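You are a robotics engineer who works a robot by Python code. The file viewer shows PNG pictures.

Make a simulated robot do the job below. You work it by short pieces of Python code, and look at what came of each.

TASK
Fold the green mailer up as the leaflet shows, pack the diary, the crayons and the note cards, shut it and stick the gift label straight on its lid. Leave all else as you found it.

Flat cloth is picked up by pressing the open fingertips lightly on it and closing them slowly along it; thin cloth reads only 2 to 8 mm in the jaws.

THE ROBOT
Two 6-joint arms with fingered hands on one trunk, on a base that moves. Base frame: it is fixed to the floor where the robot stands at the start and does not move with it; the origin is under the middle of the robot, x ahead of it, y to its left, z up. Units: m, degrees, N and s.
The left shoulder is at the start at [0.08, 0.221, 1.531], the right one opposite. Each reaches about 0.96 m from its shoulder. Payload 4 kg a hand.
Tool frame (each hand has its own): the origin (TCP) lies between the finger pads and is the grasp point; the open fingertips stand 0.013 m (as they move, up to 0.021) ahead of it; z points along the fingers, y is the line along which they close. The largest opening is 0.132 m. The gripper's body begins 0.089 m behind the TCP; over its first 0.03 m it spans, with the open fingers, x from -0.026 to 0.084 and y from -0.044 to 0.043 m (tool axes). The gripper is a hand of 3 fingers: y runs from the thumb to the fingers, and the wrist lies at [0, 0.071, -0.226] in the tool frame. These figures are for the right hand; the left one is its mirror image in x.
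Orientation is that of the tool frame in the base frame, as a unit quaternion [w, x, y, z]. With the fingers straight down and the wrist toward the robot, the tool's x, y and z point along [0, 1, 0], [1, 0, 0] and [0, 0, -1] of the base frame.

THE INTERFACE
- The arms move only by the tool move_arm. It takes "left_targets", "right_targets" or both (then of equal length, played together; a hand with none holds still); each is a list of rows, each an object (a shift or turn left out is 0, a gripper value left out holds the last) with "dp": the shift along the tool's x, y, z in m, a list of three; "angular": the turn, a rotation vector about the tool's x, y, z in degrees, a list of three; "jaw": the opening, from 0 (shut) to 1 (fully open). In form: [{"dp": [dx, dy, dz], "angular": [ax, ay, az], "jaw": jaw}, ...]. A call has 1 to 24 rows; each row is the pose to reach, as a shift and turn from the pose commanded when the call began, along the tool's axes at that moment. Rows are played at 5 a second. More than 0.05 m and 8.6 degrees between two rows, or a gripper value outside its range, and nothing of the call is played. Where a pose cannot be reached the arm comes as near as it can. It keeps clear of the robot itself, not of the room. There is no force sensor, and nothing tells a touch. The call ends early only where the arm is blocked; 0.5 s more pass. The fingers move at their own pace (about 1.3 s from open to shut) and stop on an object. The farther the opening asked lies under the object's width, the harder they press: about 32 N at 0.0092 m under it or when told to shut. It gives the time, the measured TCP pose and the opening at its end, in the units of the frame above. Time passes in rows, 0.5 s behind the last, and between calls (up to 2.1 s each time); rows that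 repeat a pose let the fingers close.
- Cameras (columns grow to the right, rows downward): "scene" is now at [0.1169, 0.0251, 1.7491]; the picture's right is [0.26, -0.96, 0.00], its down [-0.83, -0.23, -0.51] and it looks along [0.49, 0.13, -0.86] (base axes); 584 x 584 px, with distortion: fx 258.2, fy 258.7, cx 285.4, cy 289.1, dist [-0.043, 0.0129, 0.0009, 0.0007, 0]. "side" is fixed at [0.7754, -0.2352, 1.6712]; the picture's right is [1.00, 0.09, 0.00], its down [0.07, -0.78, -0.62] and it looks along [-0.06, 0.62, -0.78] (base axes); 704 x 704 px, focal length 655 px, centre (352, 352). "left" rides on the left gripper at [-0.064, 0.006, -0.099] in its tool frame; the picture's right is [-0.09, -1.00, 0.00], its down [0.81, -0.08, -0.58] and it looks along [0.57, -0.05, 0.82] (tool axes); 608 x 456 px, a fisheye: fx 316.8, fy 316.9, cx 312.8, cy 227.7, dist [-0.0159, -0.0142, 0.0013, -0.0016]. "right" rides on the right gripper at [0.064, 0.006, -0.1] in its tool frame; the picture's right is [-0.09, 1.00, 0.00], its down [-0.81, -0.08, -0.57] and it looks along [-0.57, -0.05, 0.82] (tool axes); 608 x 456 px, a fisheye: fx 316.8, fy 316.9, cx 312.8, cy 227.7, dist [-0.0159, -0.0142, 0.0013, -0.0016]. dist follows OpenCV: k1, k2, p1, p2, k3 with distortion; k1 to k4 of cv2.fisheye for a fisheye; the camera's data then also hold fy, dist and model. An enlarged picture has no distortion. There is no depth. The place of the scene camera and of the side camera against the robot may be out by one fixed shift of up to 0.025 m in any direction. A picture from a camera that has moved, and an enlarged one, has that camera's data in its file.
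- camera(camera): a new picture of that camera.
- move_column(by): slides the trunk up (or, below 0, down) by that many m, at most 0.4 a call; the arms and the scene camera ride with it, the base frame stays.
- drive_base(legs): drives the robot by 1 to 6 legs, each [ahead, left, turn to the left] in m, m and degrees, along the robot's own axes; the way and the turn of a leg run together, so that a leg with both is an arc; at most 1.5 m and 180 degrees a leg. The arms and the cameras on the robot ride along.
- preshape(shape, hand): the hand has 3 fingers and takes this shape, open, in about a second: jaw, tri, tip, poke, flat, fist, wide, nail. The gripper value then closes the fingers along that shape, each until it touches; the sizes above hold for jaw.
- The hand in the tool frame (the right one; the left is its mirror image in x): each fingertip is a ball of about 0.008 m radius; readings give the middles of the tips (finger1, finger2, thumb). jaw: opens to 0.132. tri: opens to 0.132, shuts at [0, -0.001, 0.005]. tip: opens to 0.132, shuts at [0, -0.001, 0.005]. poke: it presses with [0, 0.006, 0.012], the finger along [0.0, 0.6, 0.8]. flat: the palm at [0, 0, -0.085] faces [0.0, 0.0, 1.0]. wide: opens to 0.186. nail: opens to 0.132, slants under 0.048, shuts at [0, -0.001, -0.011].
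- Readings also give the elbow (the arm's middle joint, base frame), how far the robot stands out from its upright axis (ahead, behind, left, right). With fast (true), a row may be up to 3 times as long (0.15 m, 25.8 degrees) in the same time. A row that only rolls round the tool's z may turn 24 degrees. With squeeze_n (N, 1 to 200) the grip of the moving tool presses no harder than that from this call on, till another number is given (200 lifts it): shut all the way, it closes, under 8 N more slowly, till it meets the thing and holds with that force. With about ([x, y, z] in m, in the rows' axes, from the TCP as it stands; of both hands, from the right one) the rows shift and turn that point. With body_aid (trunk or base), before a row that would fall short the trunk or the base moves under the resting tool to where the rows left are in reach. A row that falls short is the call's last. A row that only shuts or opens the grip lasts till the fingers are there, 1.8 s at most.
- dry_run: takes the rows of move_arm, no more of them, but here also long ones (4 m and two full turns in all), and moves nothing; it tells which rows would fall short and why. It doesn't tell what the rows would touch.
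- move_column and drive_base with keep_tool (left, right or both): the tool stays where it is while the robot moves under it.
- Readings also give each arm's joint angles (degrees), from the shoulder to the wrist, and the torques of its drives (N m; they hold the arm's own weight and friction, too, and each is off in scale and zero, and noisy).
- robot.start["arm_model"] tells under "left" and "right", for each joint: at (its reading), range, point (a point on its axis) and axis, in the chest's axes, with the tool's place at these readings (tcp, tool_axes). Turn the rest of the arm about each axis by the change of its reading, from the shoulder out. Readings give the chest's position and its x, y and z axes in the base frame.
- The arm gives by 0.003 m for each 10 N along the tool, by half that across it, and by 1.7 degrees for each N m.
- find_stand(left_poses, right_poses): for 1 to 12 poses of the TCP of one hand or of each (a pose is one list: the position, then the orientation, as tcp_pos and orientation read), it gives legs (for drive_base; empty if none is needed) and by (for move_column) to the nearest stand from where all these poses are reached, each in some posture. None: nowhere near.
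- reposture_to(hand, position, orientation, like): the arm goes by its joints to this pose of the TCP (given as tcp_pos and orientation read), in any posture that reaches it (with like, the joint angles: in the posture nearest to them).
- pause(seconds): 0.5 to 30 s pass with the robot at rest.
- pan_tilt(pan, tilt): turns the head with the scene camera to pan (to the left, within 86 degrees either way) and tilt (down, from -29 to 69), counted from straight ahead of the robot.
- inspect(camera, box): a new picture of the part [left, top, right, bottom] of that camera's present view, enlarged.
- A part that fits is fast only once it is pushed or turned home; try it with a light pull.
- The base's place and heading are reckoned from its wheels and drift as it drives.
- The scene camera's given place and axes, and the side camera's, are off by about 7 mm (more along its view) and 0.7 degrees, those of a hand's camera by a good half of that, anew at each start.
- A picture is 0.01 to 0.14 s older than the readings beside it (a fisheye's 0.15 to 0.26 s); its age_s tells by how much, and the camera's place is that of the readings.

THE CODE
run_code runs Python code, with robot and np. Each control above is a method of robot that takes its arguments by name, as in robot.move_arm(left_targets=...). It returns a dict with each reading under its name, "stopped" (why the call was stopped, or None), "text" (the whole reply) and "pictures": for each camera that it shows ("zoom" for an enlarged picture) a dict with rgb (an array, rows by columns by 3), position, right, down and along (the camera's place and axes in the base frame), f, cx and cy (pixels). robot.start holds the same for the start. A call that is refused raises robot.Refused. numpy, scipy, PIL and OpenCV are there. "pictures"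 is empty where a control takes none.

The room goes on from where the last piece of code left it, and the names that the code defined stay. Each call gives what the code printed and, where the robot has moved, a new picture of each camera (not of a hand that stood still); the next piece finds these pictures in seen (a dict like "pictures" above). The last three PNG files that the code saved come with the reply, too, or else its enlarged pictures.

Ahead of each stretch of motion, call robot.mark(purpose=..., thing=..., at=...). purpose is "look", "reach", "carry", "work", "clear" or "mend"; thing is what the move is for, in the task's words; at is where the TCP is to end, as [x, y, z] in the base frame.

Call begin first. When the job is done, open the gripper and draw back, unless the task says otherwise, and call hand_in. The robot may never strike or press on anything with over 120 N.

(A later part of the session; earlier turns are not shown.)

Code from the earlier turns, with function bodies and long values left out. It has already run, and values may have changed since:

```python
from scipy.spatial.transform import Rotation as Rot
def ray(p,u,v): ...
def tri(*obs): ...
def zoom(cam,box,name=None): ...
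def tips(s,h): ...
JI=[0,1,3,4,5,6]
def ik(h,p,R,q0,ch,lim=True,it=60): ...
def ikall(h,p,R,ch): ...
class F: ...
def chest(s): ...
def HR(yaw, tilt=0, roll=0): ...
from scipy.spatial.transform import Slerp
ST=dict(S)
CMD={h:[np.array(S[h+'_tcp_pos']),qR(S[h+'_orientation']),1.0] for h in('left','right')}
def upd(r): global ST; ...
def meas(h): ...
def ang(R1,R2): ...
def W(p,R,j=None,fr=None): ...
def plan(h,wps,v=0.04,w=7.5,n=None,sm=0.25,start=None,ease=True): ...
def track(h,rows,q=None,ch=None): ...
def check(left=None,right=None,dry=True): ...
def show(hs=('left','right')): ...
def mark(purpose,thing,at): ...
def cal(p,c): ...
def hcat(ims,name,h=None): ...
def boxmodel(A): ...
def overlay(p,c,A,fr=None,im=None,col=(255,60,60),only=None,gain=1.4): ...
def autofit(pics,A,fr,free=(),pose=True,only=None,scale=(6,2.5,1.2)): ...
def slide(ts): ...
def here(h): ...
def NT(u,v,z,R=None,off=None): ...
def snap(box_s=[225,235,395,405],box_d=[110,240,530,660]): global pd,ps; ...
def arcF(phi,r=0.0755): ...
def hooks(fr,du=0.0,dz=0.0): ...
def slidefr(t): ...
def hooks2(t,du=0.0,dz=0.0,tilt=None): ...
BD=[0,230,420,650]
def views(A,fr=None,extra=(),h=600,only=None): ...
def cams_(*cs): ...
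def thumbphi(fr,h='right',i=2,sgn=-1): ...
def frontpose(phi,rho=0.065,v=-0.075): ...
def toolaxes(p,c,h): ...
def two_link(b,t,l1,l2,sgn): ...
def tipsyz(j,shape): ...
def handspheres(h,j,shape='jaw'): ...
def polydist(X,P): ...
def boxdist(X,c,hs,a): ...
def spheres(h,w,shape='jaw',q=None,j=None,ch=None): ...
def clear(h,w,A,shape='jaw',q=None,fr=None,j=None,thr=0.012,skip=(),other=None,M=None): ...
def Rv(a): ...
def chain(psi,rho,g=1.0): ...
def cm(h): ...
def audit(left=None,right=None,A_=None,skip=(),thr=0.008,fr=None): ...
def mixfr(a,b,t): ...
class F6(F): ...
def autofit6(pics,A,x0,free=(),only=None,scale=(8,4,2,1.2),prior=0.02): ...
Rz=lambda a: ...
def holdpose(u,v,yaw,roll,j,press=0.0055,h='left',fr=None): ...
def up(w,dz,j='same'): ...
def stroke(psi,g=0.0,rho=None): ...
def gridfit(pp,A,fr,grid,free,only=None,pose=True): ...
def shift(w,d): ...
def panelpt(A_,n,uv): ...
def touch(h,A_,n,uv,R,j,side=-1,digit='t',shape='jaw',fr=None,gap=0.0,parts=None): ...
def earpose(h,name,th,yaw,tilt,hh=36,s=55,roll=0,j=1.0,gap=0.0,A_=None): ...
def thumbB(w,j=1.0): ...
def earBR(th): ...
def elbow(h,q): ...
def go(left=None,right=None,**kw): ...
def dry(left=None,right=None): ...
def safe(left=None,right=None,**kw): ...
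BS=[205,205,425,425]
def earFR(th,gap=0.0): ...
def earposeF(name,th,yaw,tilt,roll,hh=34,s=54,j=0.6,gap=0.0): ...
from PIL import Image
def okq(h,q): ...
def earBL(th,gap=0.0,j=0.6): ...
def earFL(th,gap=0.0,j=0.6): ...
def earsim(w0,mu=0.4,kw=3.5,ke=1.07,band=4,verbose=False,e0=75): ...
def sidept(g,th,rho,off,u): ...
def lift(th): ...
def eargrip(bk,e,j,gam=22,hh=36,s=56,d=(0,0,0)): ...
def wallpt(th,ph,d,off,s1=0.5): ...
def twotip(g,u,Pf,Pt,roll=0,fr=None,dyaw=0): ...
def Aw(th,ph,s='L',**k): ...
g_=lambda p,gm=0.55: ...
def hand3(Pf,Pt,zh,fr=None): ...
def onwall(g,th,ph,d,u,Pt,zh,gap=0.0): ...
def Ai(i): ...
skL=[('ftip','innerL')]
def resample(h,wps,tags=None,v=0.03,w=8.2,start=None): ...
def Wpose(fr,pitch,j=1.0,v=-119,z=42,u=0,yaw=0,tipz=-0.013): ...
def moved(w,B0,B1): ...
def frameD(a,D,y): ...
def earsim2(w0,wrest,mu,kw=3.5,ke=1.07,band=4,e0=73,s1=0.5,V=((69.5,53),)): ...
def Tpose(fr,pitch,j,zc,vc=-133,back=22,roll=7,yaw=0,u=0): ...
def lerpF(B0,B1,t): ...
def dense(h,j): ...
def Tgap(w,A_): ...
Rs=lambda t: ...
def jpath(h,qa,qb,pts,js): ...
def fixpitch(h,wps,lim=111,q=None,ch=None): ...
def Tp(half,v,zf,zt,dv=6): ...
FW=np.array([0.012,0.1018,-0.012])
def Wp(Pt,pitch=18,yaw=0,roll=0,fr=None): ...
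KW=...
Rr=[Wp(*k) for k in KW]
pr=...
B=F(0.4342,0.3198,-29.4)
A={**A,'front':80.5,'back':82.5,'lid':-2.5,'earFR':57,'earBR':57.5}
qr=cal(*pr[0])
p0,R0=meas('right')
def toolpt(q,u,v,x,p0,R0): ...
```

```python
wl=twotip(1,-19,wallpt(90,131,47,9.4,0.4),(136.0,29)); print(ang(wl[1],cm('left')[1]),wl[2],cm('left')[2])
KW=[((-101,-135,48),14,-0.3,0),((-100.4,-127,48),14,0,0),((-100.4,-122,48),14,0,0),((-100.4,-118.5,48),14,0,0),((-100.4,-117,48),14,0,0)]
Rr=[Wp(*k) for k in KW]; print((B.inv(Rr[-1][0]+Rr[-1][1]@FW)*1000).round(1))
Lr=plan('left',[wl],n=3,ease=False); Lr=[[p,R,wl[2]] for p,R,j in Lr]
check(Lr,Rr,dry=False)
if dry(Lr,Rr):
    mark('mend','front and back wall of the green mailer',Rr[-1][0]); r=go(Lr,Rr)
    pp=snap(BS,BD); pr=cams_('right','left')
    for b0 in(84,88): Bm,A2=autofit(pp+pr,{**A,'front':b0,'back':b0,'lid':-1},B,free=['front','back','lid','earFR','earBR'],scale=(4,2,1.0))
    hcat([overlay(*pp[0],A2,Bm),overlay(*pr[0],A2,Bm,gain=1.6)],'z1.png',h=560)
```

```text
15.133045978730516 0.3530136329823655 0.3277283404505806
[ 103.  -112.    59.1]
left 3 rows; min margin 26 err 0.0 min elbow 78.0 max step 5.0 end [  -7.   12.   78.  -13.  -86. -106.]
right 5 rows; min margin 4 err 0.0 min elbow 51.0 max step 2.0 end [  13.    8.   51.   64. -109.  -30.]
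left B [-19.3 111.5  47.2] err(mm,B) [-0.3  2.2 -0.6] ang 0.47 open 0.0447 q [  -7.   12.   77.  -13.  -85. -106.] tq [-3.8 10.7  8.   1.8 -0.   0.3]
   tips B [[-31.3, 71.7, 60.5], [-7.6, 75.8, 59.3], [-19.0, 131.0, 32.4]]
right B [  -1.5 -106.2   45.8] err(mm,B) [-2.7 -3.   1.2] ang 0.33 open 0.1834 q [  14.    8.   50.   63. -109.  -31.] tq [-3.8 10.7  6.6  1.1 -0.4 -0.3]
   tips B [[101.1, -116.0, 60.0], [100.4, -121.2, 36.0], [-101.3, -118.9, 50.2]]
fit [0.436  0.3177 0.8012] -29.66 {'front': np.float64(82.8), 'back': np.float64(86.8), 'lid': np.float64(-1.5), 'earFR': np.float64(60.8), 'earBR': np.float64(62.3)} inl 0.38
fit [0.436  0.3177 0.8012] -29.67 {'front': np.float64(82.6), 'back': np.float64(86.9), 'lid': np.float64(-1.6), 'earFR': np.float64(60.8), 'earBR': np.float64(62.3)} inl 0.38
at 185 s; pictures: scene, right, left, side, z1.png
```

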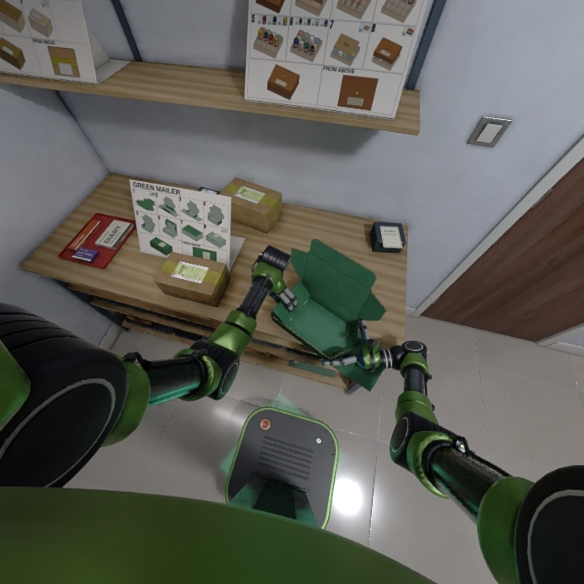

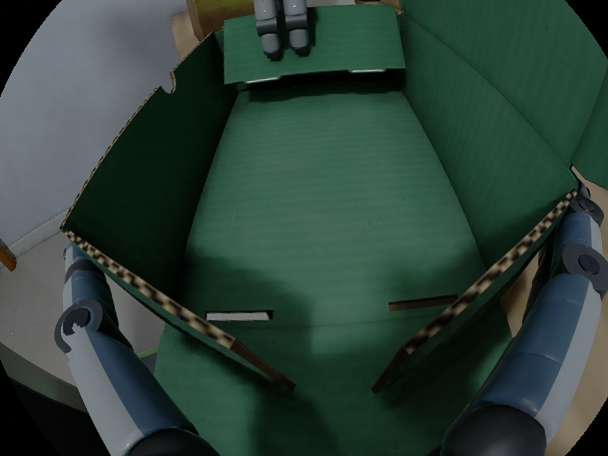

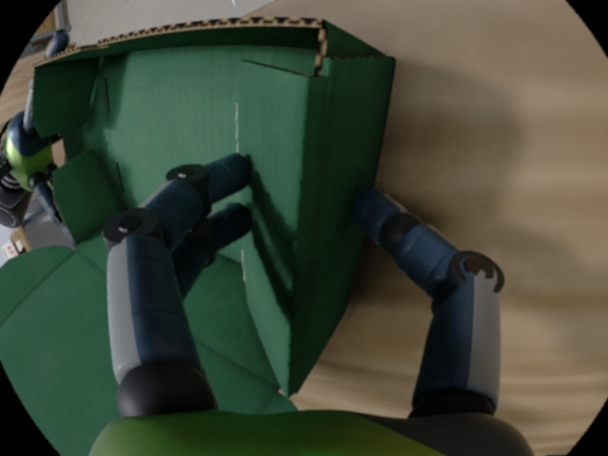

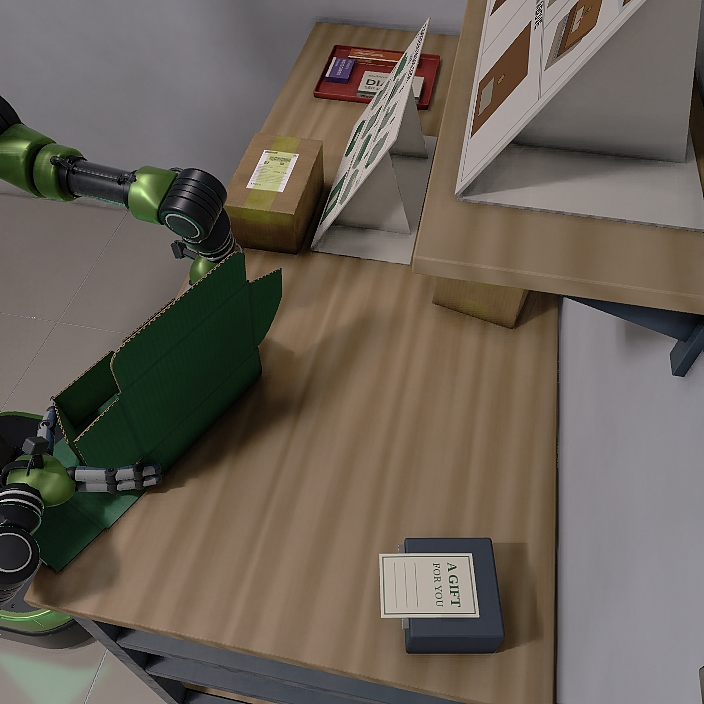

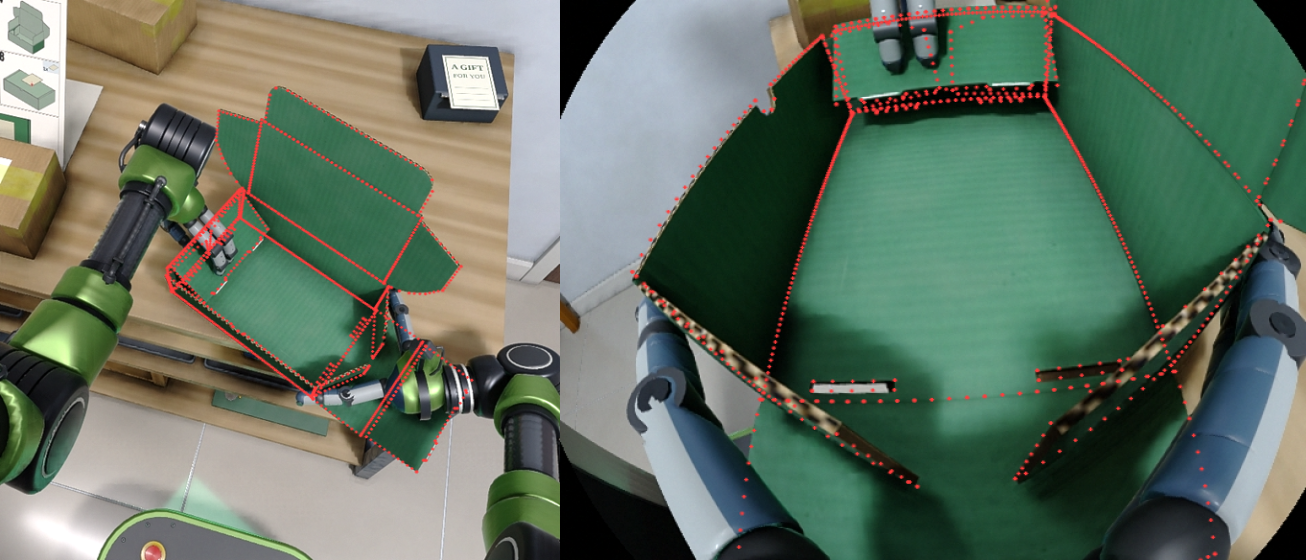

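```python
B=F(0.436,0.3177,-29.66); A={**A,'front':85,'back':87,'earFR':61,'earBR':62}
print((B.inv(tips(ST,'left'))*1000).round(1))
c0=cm('right'); wr=shift(c0,[0.001,-0.002,0]); wr[2]=0.968
KK=[(134,47,(136.2,29)),(143,47,(136.2,29)),(153,47,(136.2,28)),(162,47,(136.2,27)),(169,47,(136.2,27)),(173,47,(136.2,26.5))]
Lr=[twotip(1,-19,wallpt(90,ph,d,9.4,0.46),Pt) for ph,d,Pt in KK]; print([round(w[2],2) for w in Lr])
Lr=[cm('left')[:2]+[None]]*2+Lr
if safe(Lr,None,A_=lambda i:Aw(90,KK[max(0,i-2)][0]),skip=skL):
    mark('work','left inner wall of the green mailer',Lr[-1][0]); r=go(Lr,[wr])
    pp=snap(BS,BD); pr=cams_('right','left'); Bm,A2=autofit(pp+pr,Aw(90,170),B,free=['front','back','lid'],scale=(4,2,1.0))
    a1=zoom('right',[190,0,440,150]); Image.fromarray(g_(a1)).save('z1.png')
```

```text
[[-34.2  72.5  60.5]
 [-10.5  76.7  59.3]
 [-22.2 131.8  32.4]]
[0.34, 0.29, 0.24, 0.18, 0.14, 0.12]
left 8 rows; min margin 29 err 0.0 min elbow 77.0 max step 4.0 end [-14.  11.  77. -29. -84. -98.]
  near (mm,row): {'l:ttip/sideL': (0, 2), 'l:ftip/earFL': (3, 7)}
left B [-18.9 123.5  34.6] err(mm,B) [0.1 2.9 0.1] ang 0.29 open 0.0204 q [-14.  11.  77. -29. -83. -98.] tq [-2.1  9.8  7.7  1.1 -0.2  0.1]
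   tips B [[-30.4, 104.8, 34.9], [-6.6, 105.0, 35.3], [-19.3, 129.5, 33.4]]
right B [  -0.7 -106.5   45.2] err(mm,B) [-0.8 -2.2  0.6] ang 0.45 open 0.1814 q [  14.    8.   50.   63. -109.  -31.] tq [-3.   9.   6.5  0.9 -0.5 -0.3]
   tips B [[99.7, -114.5, 59.4], [99.0, -119.5, 35.5], [-99.1, -118.4, 48.5]]
fit [0.436  0.3167 0.8012] -30.32 {'front': np.float64(88.8), 'back': np.float64(90.9), 'lid': np.float64(-2.6)} inl 0.38
at 189 s; pictures: scene, right, left, side, z1.png
```

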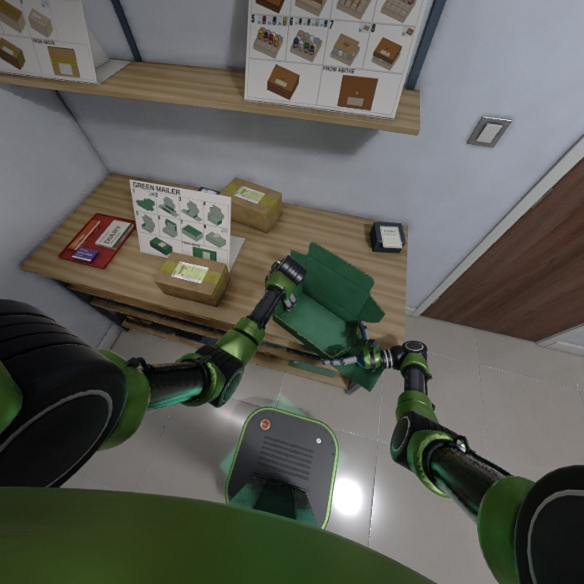

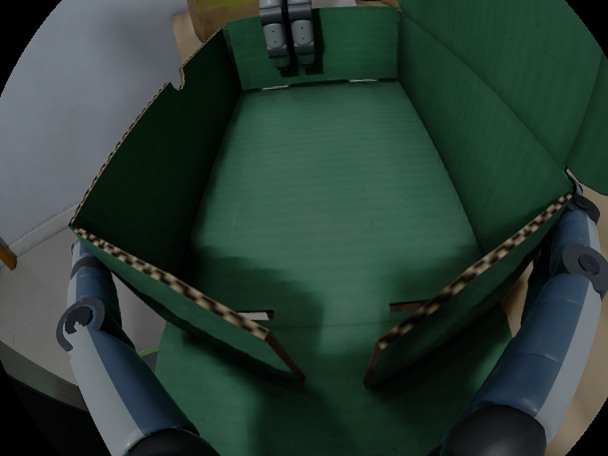

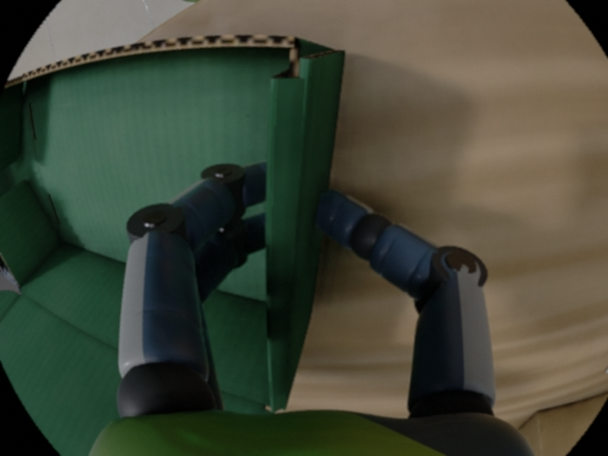

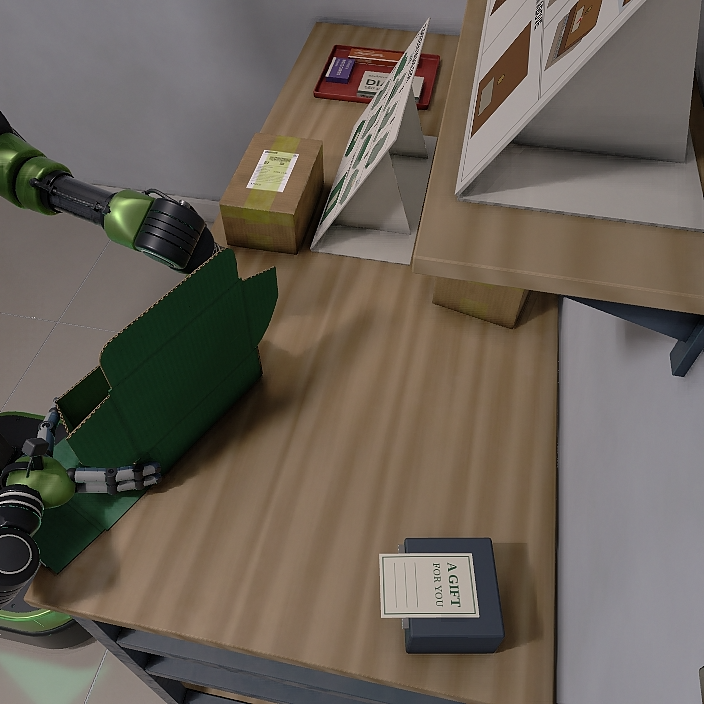

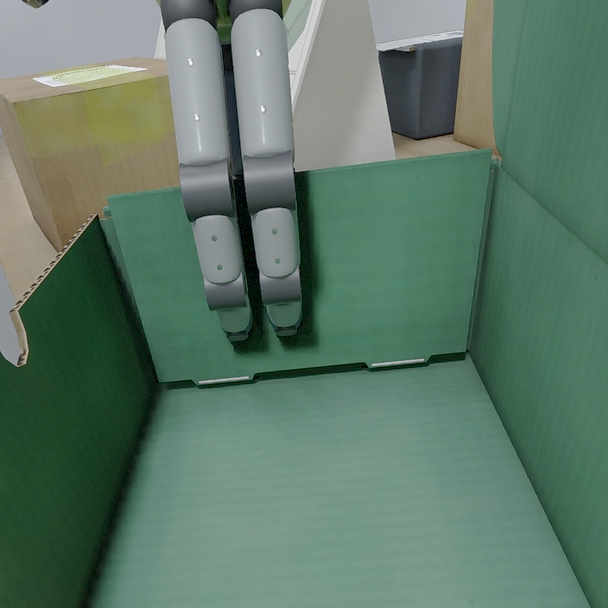

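```python
c0=cm('left'); w1=shift(c0,[0,0.001,0]); w1[2]=0.0
Lr=[w1,[w1[0],w1[1],None],up(w1,-0.002,None),up(w1,-0.0045,None),up(w1,-0.0065,None)]
mark('work','tabs of the left inner wall',Lr[-1][0]); r=go(Lr,None); show(['right'])
print([l for l in r['text'].split('\n') if not l.startswith(('left','right'))][:12])
a1=zoom('right',[220,20,420,130]); a2=zoom('left',[240,20,380,160]); hcat([g_(a1),g_(a2)],'z1.png',h=480)
```

```text
left B [-18.6 122.9  32.3] err(mm,B) [0.4 1.3 4.3] ang 0.31 open 0.0184 q [-14.  12.  76. -29. -83. -98.] tq [-2.7  6.4  2.3  1.9  0.1  0.4]
   tips B [[-31.2, 106.2, 33.1], [-7.0, 105.2, 32.6], [-18.3, 126.6, 31.4]]
right B [  -1.1 -106.5   45.3] err(mm,B) [-1.1 -2.2  0.7] ang 0.58 open 0.1819 q [  14.    8.   49.   63. -109.  -31.] tq [-3.   9.7  5.7  0.7 -0.8 -0.3]
   tips B [[99.3, -114.7, 59.4], [99.2, -120.2, 36.2], [-100.8, -118.1, 48.1]]
['time_s: 190.8', 'trunk travel left (down, up): [-0.735, 0.105]', 'robot x, y, heading: [-0.0633, 0.3492, -5.9]', 'stands out: [0.583, 0.29, 0.307, 0.36]', 'chest position: [-0.0587, 0.3487, 1.4818]', 'chest axes: [[0.9948, -0.1014, -0.001], [0.1014, 0.9948, 0.0003], [0.001, -0.0004, 1.0]]', 'head pan, tilt: [15.2, 59.3]']
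at 191 s; pictures: scene, side, z1.png
```

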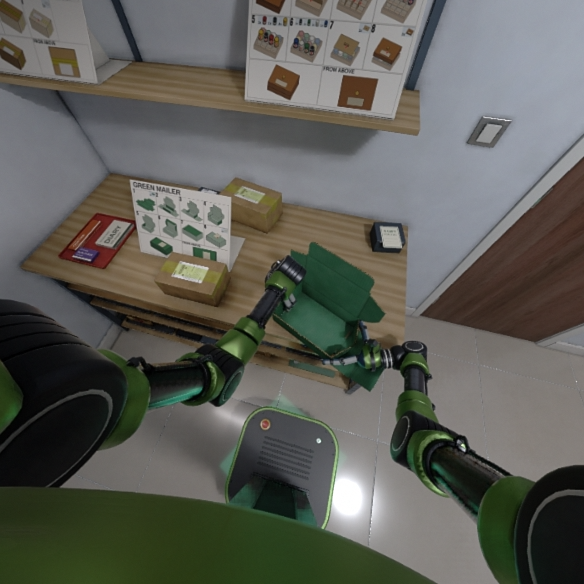

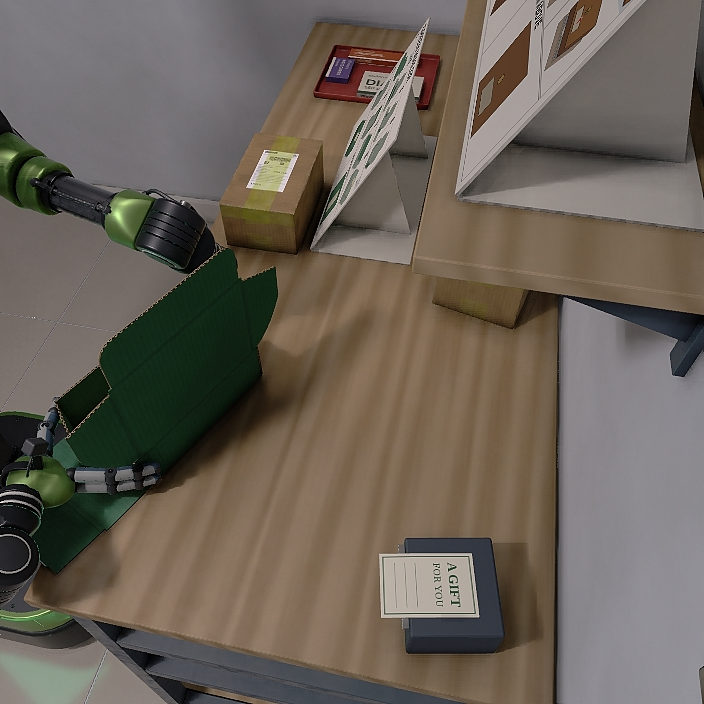

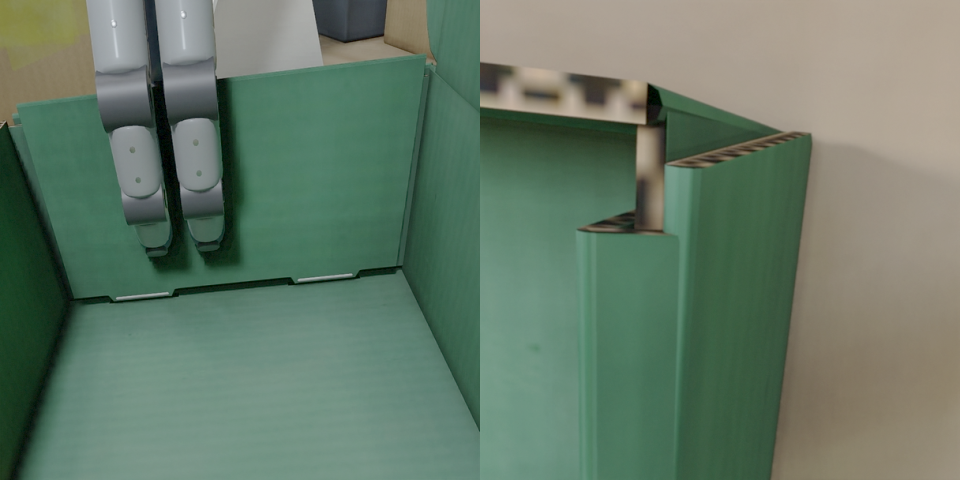

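```python
B=F(0.436,0.3170,-30.2); A=Aw(90,180,front=88.5,back=90,lid=-2,earFR=59,earBR=60,earFL=90,earBL=90); A['topL']=70; A['innerL']=110
print((B.inv(cm('left')[0])*1000).round(1),(B.inv(meas('left')[0])*1000).round(1))
def presstop(g,h,u,z,yaw,tilt,back=18,v=120.5,roll=0):
    nm,C,r=handspheres(h,0.0); a=C[0]; d=C[4]-C[0]; d/=np.linalg.norm(d)
    R=HR(yaw,tilt,roll); return W(np.array([u,g*v,z])/1000-R@(a+d*back/1000),R,0.0)
oth=spheres('left',cm('left'),'jaw',np.array(ST['left_joint angles']),0.08)
for u,yaw,tilt,roll in((42,80,62,0),(42,80,70,0),(42,85,70,0),(42,76,68,0),(42,80,68,-10),(42,80,68,10)):
    w=presstop(1,'right',u,91,yaw,tilt,roll=roll); sols=ikall('right',w[0],w[1],chest(ST)); q=min(sols,key=lambda q:np.abs(q-np.array(ST['right_joint angles'])).sum())
    print(u,yaw,tilt,roll,q[JI].round(),okq('right',q),clear('right',w,A,q=q,other=oth,thr=0.012))
```

```text
[-20.5 122.   28. ] [-20.2 123.3  32.3]
42 80 62 0 [-27.  14.  73.  11. -68. -31.] True {'palm/lid': 8, 'thumb/earBL': 9, 'ttip/sideL': 9, 'thumb/sideL': 4, 'thumb/innerL': 3, 'wrist/other': 13, 'fing/other': -2, 'thumb/other': 22, 'ftip/other': 19}
42 80 70 0 [-25.  12.  73.  17. -59. -36.] True {'palm/lid': 9, 'thumb/earBL': 10, 'ttip/sideL': 11, 'thumb/sideL': 5, 'thumb/innerL': 2, 'fing/other': -2, 'thumb/other': 22, 'ftip/other': 16}
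42 85 70 0 [-24.  13.  71.  20. -61. -43.] True {'palm/lid': 1, 'wrist/lid': 4, 'wrist/tuck': 3, 'thumb/earBL': 10, 'ttip/sideL': 11, 'thumb/sideL': 5, 'thumb/innerL': 2, 'fing/other': -2, 'ftip/other': 15}
42 76 68 0 [-27.  11.  74.  13. -61. -29.] True {'thumb/earBL': 9, 'ttip/sideL': 11, 'thumb/sideL': 5, 'thumb/innerL': 2, 'fing/other': -1, 'thumb/other': 19, 'ftip/other': 18}
42 80 68 -10 [-30.  10.  76.   5. -58. -19.] True {'thumb/earBL': 9, 'ttip/sideL': 11, 'thumb/sideL': 5, 'thumb/innerL': 2, 'wrist/other': 16, 'fing/other': -2, 'thumb/other': 16, 'ftip/other': 19, 'cam/other': 20}
42 80 68 10 [-22.  16.  67.  23. -66. -48.] True {'palm/lid': -10, 'wrist/lid': -17, 'wrist/tuck': -20, 'thumb/earBL': 10, 'ttip/sideL': 11, 'thumb/sideL': 5, 'thumb/innerL': 2, 'fing/other': -1, 'ftip/other': 14}
at 191 s; pictures: none, as the robot has not moved
```

```python
res=[]
for u in(48,52,56):
    for yaw in(70,75,80):
        for roll in(-6,0,6):
            w=presstop(1,'right',u,90,yaw,66,roll=roll,back=14); q,e=ik('right',w[0],w[1],[-27,11,0,74,13,-61,-29],chest(ST),lim=False)
            c=clear('right',w,A,q=q,other=oth,thr=0.02); c={k:v for k,v in c.items() if k.split('/')[1] in('lid','tuck','other','wingL','back')}
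            res.append((min(c.values()),u,yaw,roll,dict(sorted(c.items(),key=lambda k:k[1])[:4])))
for x in sorted(res,key=lambda x:-x[0])[:6]: print(x)
```

```text
(7, 48, 70, 6, {'ftip/wingL': 7, 'fing/other': 7, 'palm/lid': 8, 'fing/wingL': 8})
(6, 48, 70, 0, {'ftip/wingL': 6, 'fing/other': 6, 'fing/wingL': 8, 'fing/lid': 13})
(5, 48, 70, -6, {'ftip/wingL': 5, 'fing/other': 5, 'wrist/other': 7, 'fing/wingL': 9})
(5, 48, 75, -6, {'fing/other': 5, 'ftip/wingL': 7, 'fing/wingL': 10, 'wrist/other': 13})
(5, 48, 75, 0, {'fing/other': 5, 'ftip/wingL': 8, 'fing/wingL': 9, 'palm/lid': 11})
(4, 48, 80, -6, {'fing/other': 4, 'ftip/wingL': 8, 'fing/wingL': 11, 'palm/lid': 15})
at 191 s; pictures: none, as the robot has not moved
```

```python
Ra=[Wp(*k) for k in [((-101,-128,49),14,-1,0),((-104,-148,53),14,-4,0),((-110,-162,58),14,-7,0),((-113,-166,62),14,-8,0)]]
print([round(q[5]) for q,e in track('right',Ra)],(B.inv(Ra[-1][0])*1000).round())
st=[Ra[-1][0],Ra[-1][1],1.0]; qst=track('right',Ra)[-1][0]
print(clear('right',st,A,q=qst))
PTp=presstop(1,'right',48,97,73,66,back=14)
sl=Slerp([0,1],Rot.from_matrix([st[1],PTp[1]])); Rs=lambda t:B.R.T@sl(t).as_matrix(); print(ang(st[1],PTp[1]),(B.inv(PTp[0])*1000).round())
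wps=[W([-0.018,-0.160,0.100],Rs(0.04),0.88),W([-0.012,-0.14,0.128],Rs(0.2),0.6),W([0.005,-0.06,0.135],Rs(0.55),0.2),W([0.036,0.04,0.128],Rs(0.9),0.0),W([0.047,0.10,0.118],Rs(1),0.0),PTp]
Rb=fixpitch('right',plan('right',wps,v=0.035,w=8.2,start=st,sm=0.3),113,q=qst)
okk=audit(None,[list(w[:2])+[1.0] for w in Ra]+Rb,skip=[]); print(okk,len(Rb))
```

```text
[-110, -112, -113, -114] [ -10. -166.   59.]
{}
87.84037927116901 [ 52. 134. 109.]
right 19 rows; min margin 1 err 0.0 min elbow 53.0 max step 10.0 end [-27.  11.  76.  10. -64. -24.]
  near (mm,row): {'r:ttip/front': (-2, 0), 'r:thumb/front': (4, 0), 'r:fing/back': (1, 0), 'r:ftip/back': (-3, 0), 'r:fing/earBR': (-8, 0), 'r:ftip/earBR': (0, 1), 'r:ttip/earFR': (-6, 1), 'r:thumb/earFR': (-10, 0), 'r:fing/other': (5, 18), 'r:ftip/wingL': (7, 18), 'r:thumb/innerL': (7, 18)}
  LIMIT right
False 15
at 191 s; pictures: none, as the robot has not moved
```

```python
if dry(None,Ra):
    mark('reach','top of the left side wall',PTp[0]); r=go(None,Ra)
    if go.ok:
        r=upd(robot.preshape(shape='jaw',hand='right')); CMD['right'][2]=1.0; print(r['stopped'],ST['right_shape'],ST['right_opening'])
        Rb=fixpitch('right',plan('right',wps,v=0.035,w=8.2,sm=0.3),113)
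        if safe(None,Rb):
            r=go(None,Rb); show(['left'])
            pp=snap(BS,BD); pr=cams_('right','left'); Bm,A2=autofit(pp+pr,A,B,free=['front','back','lid','earFR','earBR'],scale=(4,2,1.0))
            hcat([overlay(*pp[0],A2,Bm),overlay(*pr[0],A2,Bm,gain=1.6)],'z1.png',h=560)
```

```text
right B [ -12.6 -165.5   59.6] err(mm,B) [-2.1  1.   1. ] ang 0.49 open 0.1794 q [  25.   -3.   66.   63. -114.  -26.] tq [-0.6  7.2  6.4  0.7 -0.5 -0.2]
   tips B [[83.7, -185.0, 73.7], [83.0, -190.6, 50.1], [-112.1, -164.3, 63.1]]
None jaw 0.1309
right 15 rows; min margin 2 err 0.0 min elbow 71.0 max step 10.0 end [-27.  11.  76.  10. -64. -24.]
  near (mm,row): {'r:fing/other': (5, 14), 'r:ftip/wingL': (7, 14), 'r:thumb/innerL': (7, 14)}
right B [ 50.3 135.3 108.4] err(mm,B) [-1.8  1.4 -0.8] ang 0.35 open 0.0 q [-27.  12.  76.  10. -64. -24.] tq [-0.1 14.   8.6  0.1  0.6 -0.1]
   tips B [[39.7, 140.4, 106.5], [62.7, 133.0, 107.4], [49.5, 135.1, 109.9]]
left B [-19.6 123.2  31.9] err(mm,B) [0.9 1.1 3.9] ang 0.31 open 0.016 q [-14.  12.  76. -29. -83. -98.] tq [0.7 6.8 2.8 0.5 0.  0.2]
   tips B [[-31.5, 107.1, 33.3], [-7.1, 107.7, 32.8], [-19.9, 127.5, 31.3]]
fit [0.4345 0.3118 0.8012] -30.22 {'front': np.float64(86.5), 'back': np.float64(89.5), 'lid': np.float64(-0.4), 'earFR': np.float64(63.0), 'earBR': np.float64(63.7)} inl 0.33
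at 197 s; pictures: scene, right, side, z1.png
```

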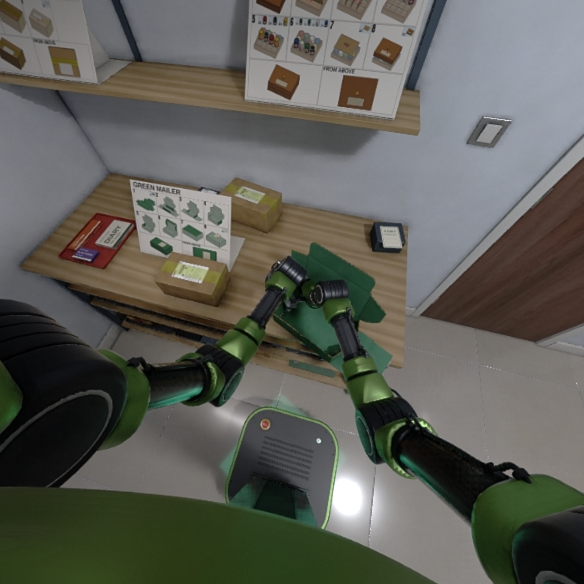

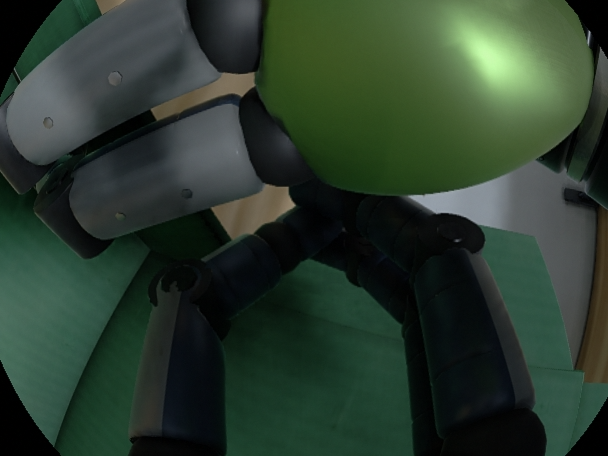

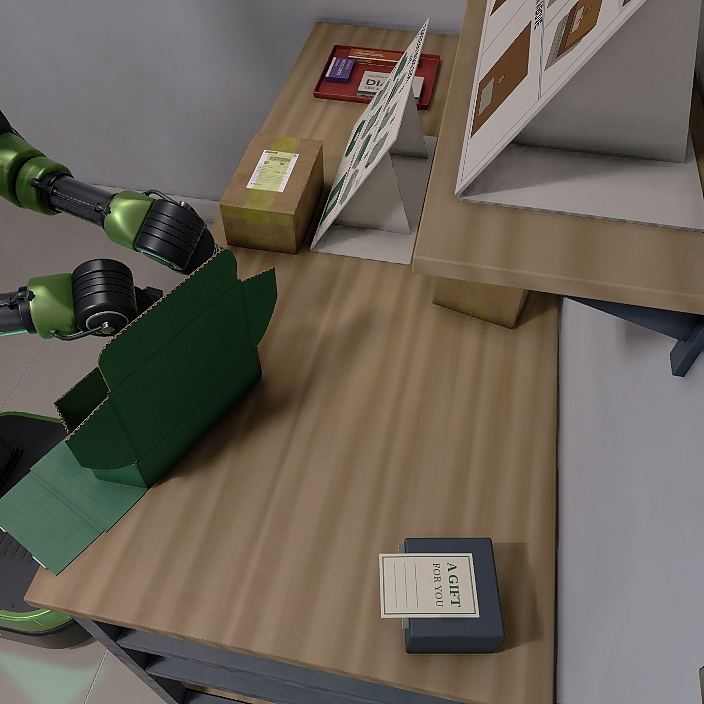

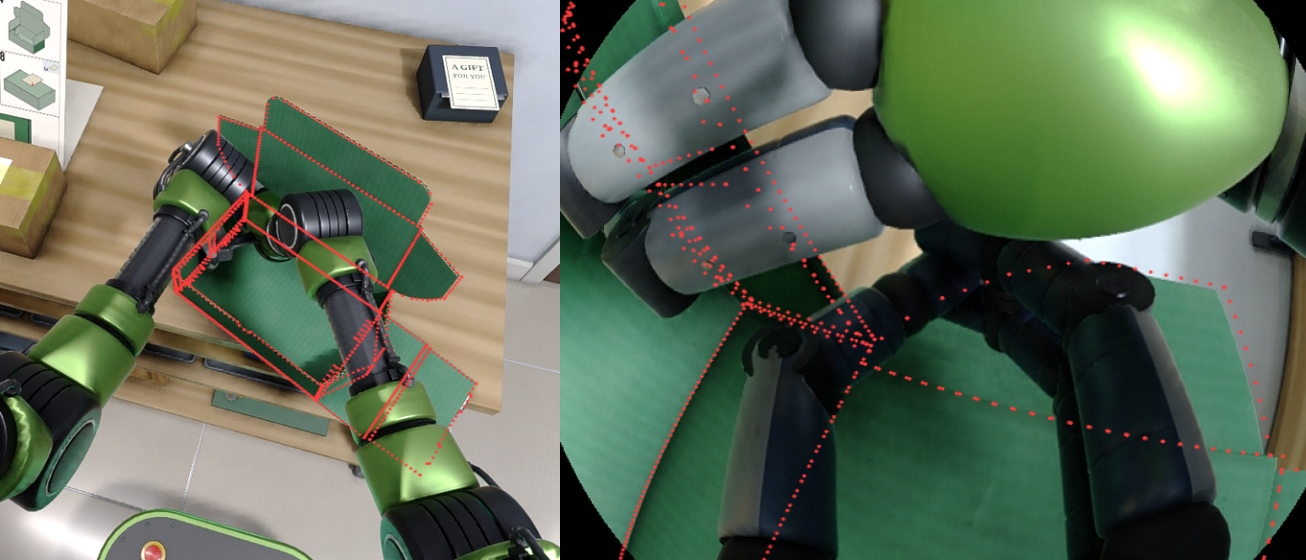

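```python
B=F(0.4340,0.3125,-30.22); A={**A,'front':86.5,'back':89.5,'lid':-0.5,'earFR':63,'earBR':63.5}
print((B.inv(tips(ST,'left'))*1000).round(1),(B.inv(tips(ST,'right'))*1000).round(1))
c0=cm('right'); Rr=[shift(c0,[0.0005,-0.001,-z])[:2]+[None] for z in(0.007,0.014,0.019,0.023,0.026,0.028)]
oth=spheres('left',[*meas('left'),0.03],'jaw',np.array(ST['left_joint angles']),0.03)
for k in(2,3): print(clear('right',Rr[k][:2]+[0.0],A,q=track('right',Rr)[k][0],other=oth,thr=0.008))
```

```text
[[-32.1 112.   33.3]
 [ -7.7 112.6  32.8]
 [-20.5 132.4  31.3]] [[ 39.1 145.3 106.5]
 [ 62.1 138.  107.4]
 [ 48.9 140.  109.9]]
{'ttip/earBL': 6, 'thumb/earBL': -5, 'ftip/wingL': 7, 'ttip/sideL': 2, 'thumb/sideL': -8, 'ttip/innerL': 8, 'thumb/innerL': -6, 'fing/other': 11}
{'ttip/earBL': 5, 'thumb/earBL': -8, 'ftip/wingL': 7, 'ttip/sideL': 1, 'thumb/sideL': -9, 'ttip/innerL': 8, 'thumb/innerL': -6, 'fing/other': 13}
at 197 s; pictures: none, as the robot has not moved
```

```python
Rr=[shift(c0,[0.0005,-0.002,-z])[:2]+[None] for z in(0.007,0.014,0.019,0.023,0.026)]
if dry(None,Rr):
    mark('work','tabs of the left inner wall',Rr[-1][0]); r=go(None,Rr); show(['left'])
    print([k for k in r if k not in ST or 'click' in k], [l for l in r['text'].split('\n') if 'lick' in l or 'hear' in l or 'sound' in l])
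    a2=zoom('left',[240,20,380,160]); a1=zoom('scene',[268,290,318,340]); a3=zoom('right',[0,0,300,300]); hcat([g_(a1),g_(a2),g_(a3)],'z1.png',h=480)
```

```text
right B [ 50.2 138.3  89.1] err(mm,B) [-1.8  1.5  5.9] ang 0.18 open 0.0 q [-27.  12.  71.  11. -60. -25.] tq [ 0.1  8.   3.7 -0.9 -0.6  0.1]
   tips B [[38.6, 140.5, 84.3], [60.9, 132.6, 84.0], [49.8, 136.6, 99.5]]
left B [-20.2 128.3  31.9] err(mm,B) [0.9 1.4 3.9] ang 0.14 open 0.0167 q [-14.  12.  76. -29. -83. -98.] tq [ 0.6  6.   2.8  0.9 -0.3  0. ]
   tips B [[-32.1, 112.2, 33.3], [-7.7, 112.9, 32.9], [-20.5, 132.6, 31.3]]
[] []
at 200 s; pictures: scene, right, side, z1.png
```

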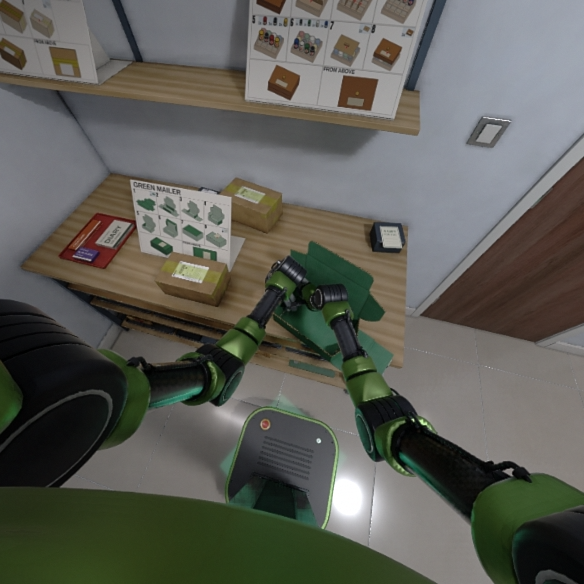

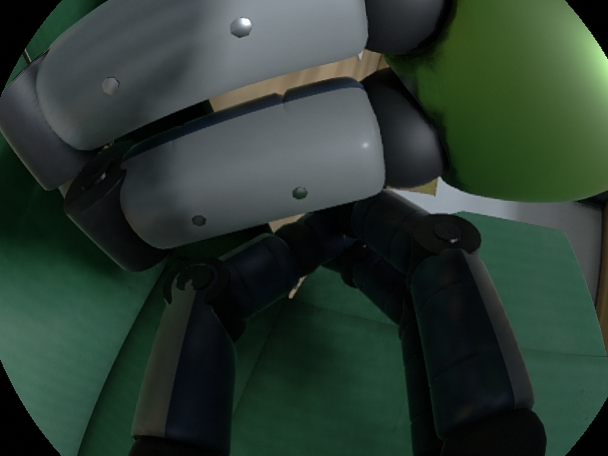

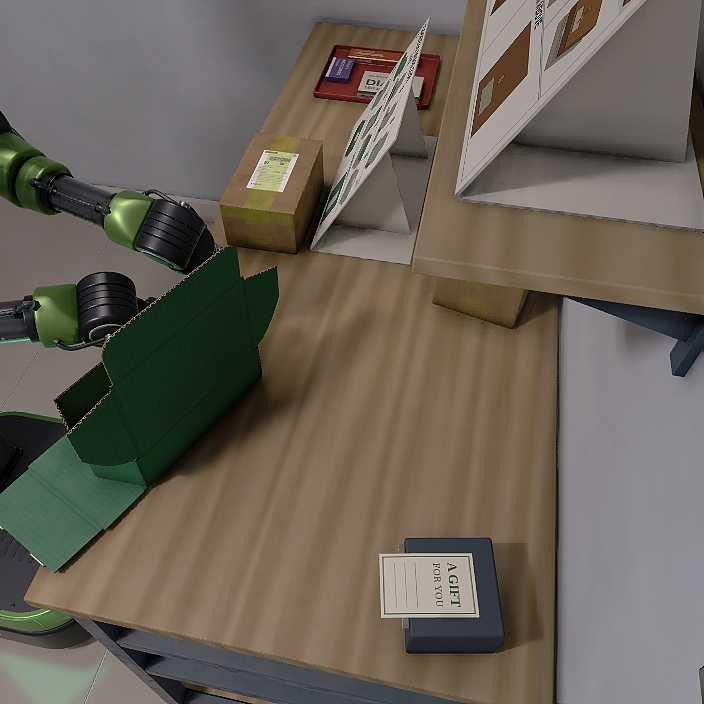

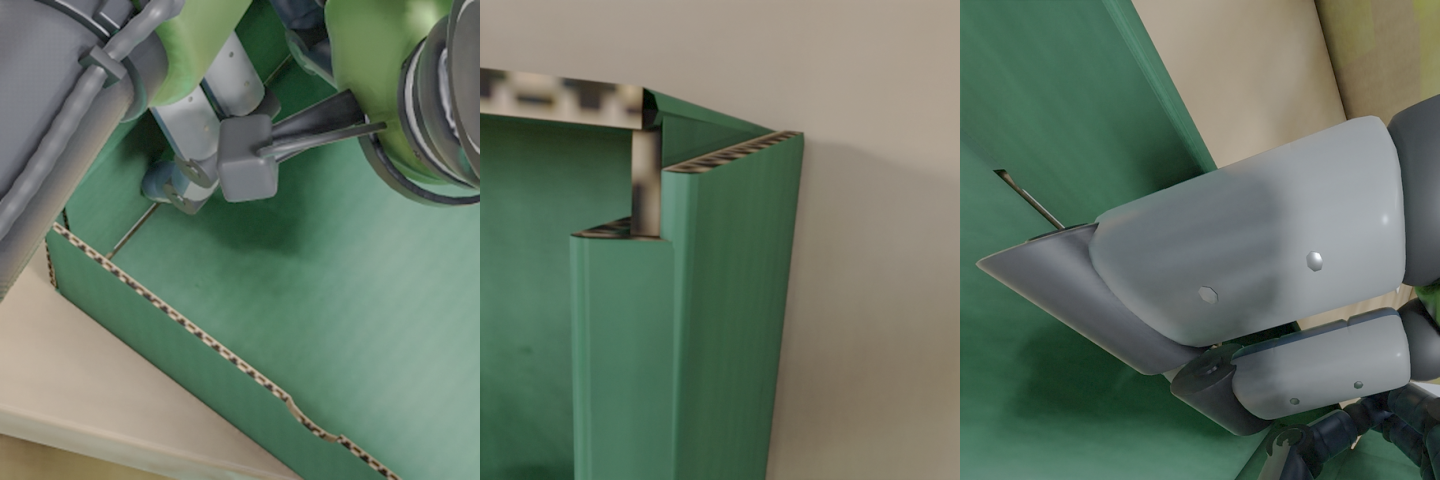

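```python
a3=zoom('right',[0,10,100,110]); a1=zoom('scene',[274,304,296,326]); hcat([g_(a3),g_(a1)],'z1.png',h=560)
```

```text
at 202 s; pictures: z1.png
```

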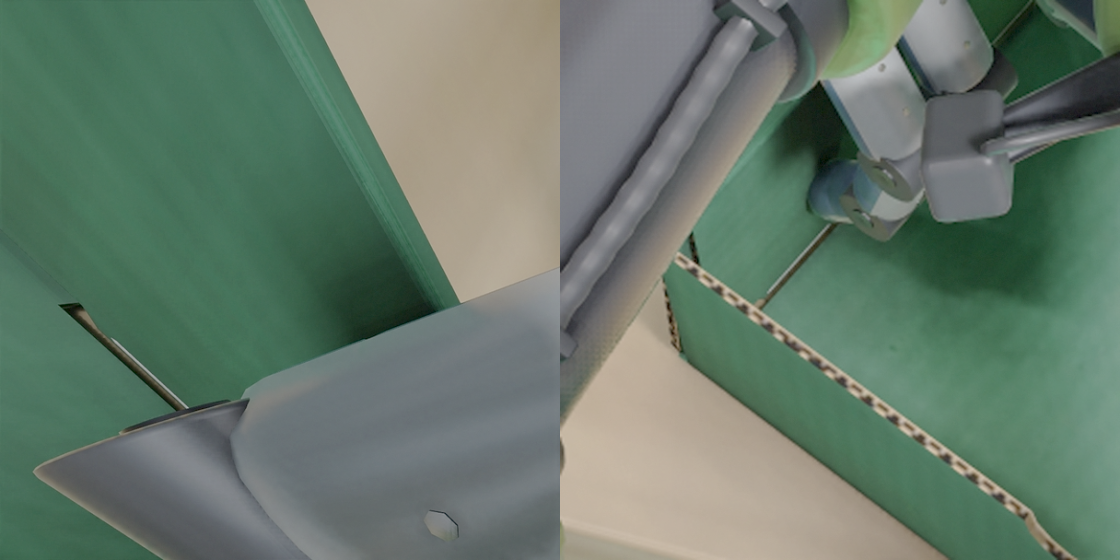

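```python
A={**A,'topL':90,'innerL':90}
pp=snap(BS,[0,230,400,630]); 
for w0 in(0,6):
    Bm,A2=autofit(pp,{**A,'wingR':w0},B,free=['front','back','lid','wingR','tuck'],scale=(3,1.5,1.0))
a1=zoom('side',[20,340,200,520]); a2=zoom('scene',[335,255,405,325])
hcat([overlay(a1,'side',A2,Bm,gain=2.2),overlay(a2,'scene',A2,Bm,gain=1.6)],'z1.png',h=600)
```

```text
fit [0.4344 0.3134 0.8012] -30.62 {'front': np.float64(85.5), 'back': np.float64(85.9), 'lid': np.float64(3.7), 'wingR': np.float64(-4.3), 'tuck': np.float64(-0.4)} inl 0.38
fit [0.4368 0.3128 0.8012] -29.1 {'front': np.float64(84.7), 'back': np.float64(86.4), 'lid': np.float64(3.7), 'wingR': np.float64(19.8), 'tuck': np.float64(-0.6)} inl 0.38
at 206 s; pictures: z1.png
```

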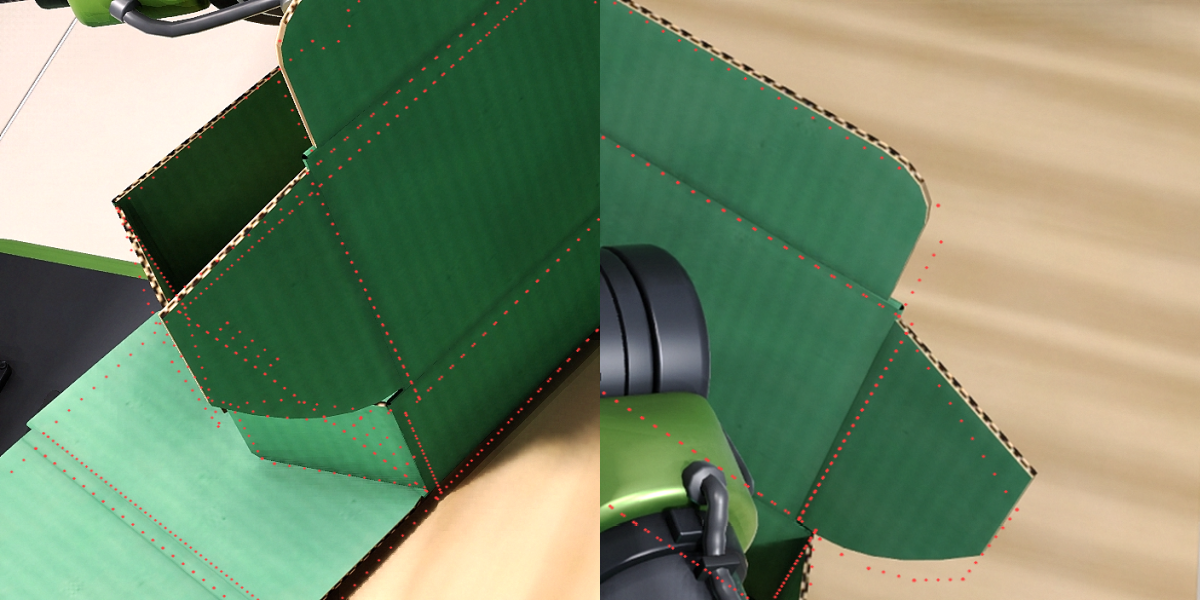

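```python
qd,qs=cal(a1,'side'),cal(a2,'scene'); kd=a1['rgb'].shape[0]/600; ks_=a2['rgb'].shape[0]/600
for n,d,s in(('wing top corner',(163,315),(434,473)),('wing low corner',(207,403),(380,553)),('wing root top',(306,168),(298,319)),('wing root low',(400,391),(203,525))):
    X,e=tri((qd,d[0]*kd,d[1]*kd),(qs,s[0]*ks_,s[1]*ks_)); print(n,(B.inv(X)*1000).round(1),e)
M=boxmodel(A); print((M['wingR']*1000).round(1))
```

```text
wing top corner [  79.7 -173.2  214.9] [0.0013, 0.0013]
wing low corner [  77.3 -175.6  155.1] [0.0019, 0.0019]
wing root top [  88.6 -109.   236.2] [0.0016, 0.0016]
wing root low [  85.9 -115.2   83.3] [0.0003, 0.0003]
[[  82.2 -115.2   78.3]
 [  81.  -126.9   79.8]
 [  79.9 -137.9   85.8]
 [  78.9 -149.8   95.9]
 [  77.5 -166.7  117.9]
 [  76.5 -180.6  146.9]
 [  77.6 -180.6  206.9]
 [  84.8 -115.2  229.8]]
at 206 s; pictures: none, as the robot has not moved
```

```python
A={**A,'front':85,'back':85,'lid':0,'wingR':6}
def underR(th,ph,d,tilt,j,u,gap=0.0):
    w=touch('right',Aw(th,ph,'R'),'innerR',(u,-(208.3+d)),HR(90,tilt),j,digit='f',gap=gap,parts=['ftip','fing']); w[2]=j; return w
def ftipB(w): tt,ft=tipsyz(w[2],'jaw'); return (B.inv(w[0]+w[1]@np.array([0,*ft]))*1000).round(1)
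q=np.array([20,0,0,70,-20,-90,-100.])
for th,ph,d,tilt,j in((0,0,48,84,0.3),(12,1,52,84,0.3),(25,3,56,84,0.28),(40,6,60,84,0.26)):
    w=underR(th,ph,d,tilt,j,-15); sols=ikall('right',w[0],w[1],chest(ST)); q=sols[0] if th==0 else ik('right',w[0],w[1],q,chest(ST),lim=False)[0]
    if th==0: print([s[JI].round() for s in sols])
    print(th,ftipB(w),thumbB(w),q[JI].round(),elbow('right',q).round(2),clear('right',w,Aw(th,ph,'R'),q=q))
```

```text
[array([  44.,    5.,   39.,   44.,  -70., -135.]), array([  44.,    5.,   39., -136.,   70.,   45.])]
0 [ -15.  -256.3  -29.7] [ -15. -268. -131.] [  44.    5.   39.   44.  -70. -135.] [ 0.13 -0.27 -0.37] {'fing/innerR': 0}
12 [ -15.  -263.     4.8] [ -15. -275.  -97.] [  46.   -1.   55.   41.  -77. -129.] [ 0.1  -0.25 -0.38] {'fing/innerR': 0}
25 [ -15.  -257.9   47.5] [ -15. -269.  -53.] [  45.   -7.   70.   41.  -84. -122.] [ 0.07 -0.22 -0.38] {'fing/innerR': 0, 'ftip/innerR': 8}
40 [ -15.  -237.7   90.7] [ -15. -249.   -8.] [  41.  -11.   83.   42.  -88. -114.] [ 0.05 -0.2  -0.38] {'fing/innerR': 0, 'ftip/innerR': 1}
at 206 s; pictures: none, as the robot has not moved
```

```python
U0=underR(0,0,54,80,0.3,-18,gap=0.004); print(ftipB(U0))
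c0=cm('right'); st=[c0[0]+[0,0,0.02],c0[1],0.0]
pU=B.inv(U0[0])
wps=[W([0.046,0.11,0.122],B.R.T@c0[1],0.04),W([0.02,-0.02,0.125],HR(80,68),0.15),W([-0.012,-0.17,0.115],HR(87,72),0.3),W([-0.018,-0.285,0.045],HR(90,76),0.3),W(pU+[0,-0.04,0.03],HR(90,79),0.3),W(pU+[0,-0.03,-0.002],HR(90,80),0.3),U0]
Rr=[up(c0,0.009,None),st]+plan('right',wps,v=0.042,start=st,sm=0.3)
cl=cm('left'); pl_=B.inv(cl[0]); wl=[B.P([pl_[0],0.1225,0.034]),cl[1],0.17]
Lr=[cl[:2]+[None],[B.P([pl_[0],0.125,0.031]),cl[1],0.08],wl]
print(len(Rr),safe(Lr,Rr,skip=[(a,b) for a in('ttip','ftip','thumb','fing') for b in('sideL','innerL','earBL','earFL')]))
print([ftipB(w[:2]+[w[2] or 0]).tolist() for w in Rr[-8:]])
```

```text
[ -18.  -262.3  -35.2]
left 3 rows; min margin 31 err 0.0 min elbow 75.0 max step 1.0 end [-15.  11.  77. -29. -84. -97.]
right 18 rows; min margin 28 err 0.0 min elbow 44.0 max step 17.0 end [  45.    2.   45.   40.  -69. -132.]
  near (mm,row): {'l:palm/other': (7, 1), 'r:fing/other': (7, 1), 'r:ttip/innerR': (0, 13), 'r:fing/innerR': (4, 17)}
18 True
[[-12.4, -175.8, 128.6], [-14.5, -212.2, 107.0], [-16.6, -248.6, 85.5], [-18.0, -277.8, 58.1], [-18.0, -292.7, 19.0], [-18.0, -297.1, -20.5], [-18.0, -274.4, -36.0], [-18.0, -262.3, -35.2]]
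at 208 s; pictures: scene, side
```

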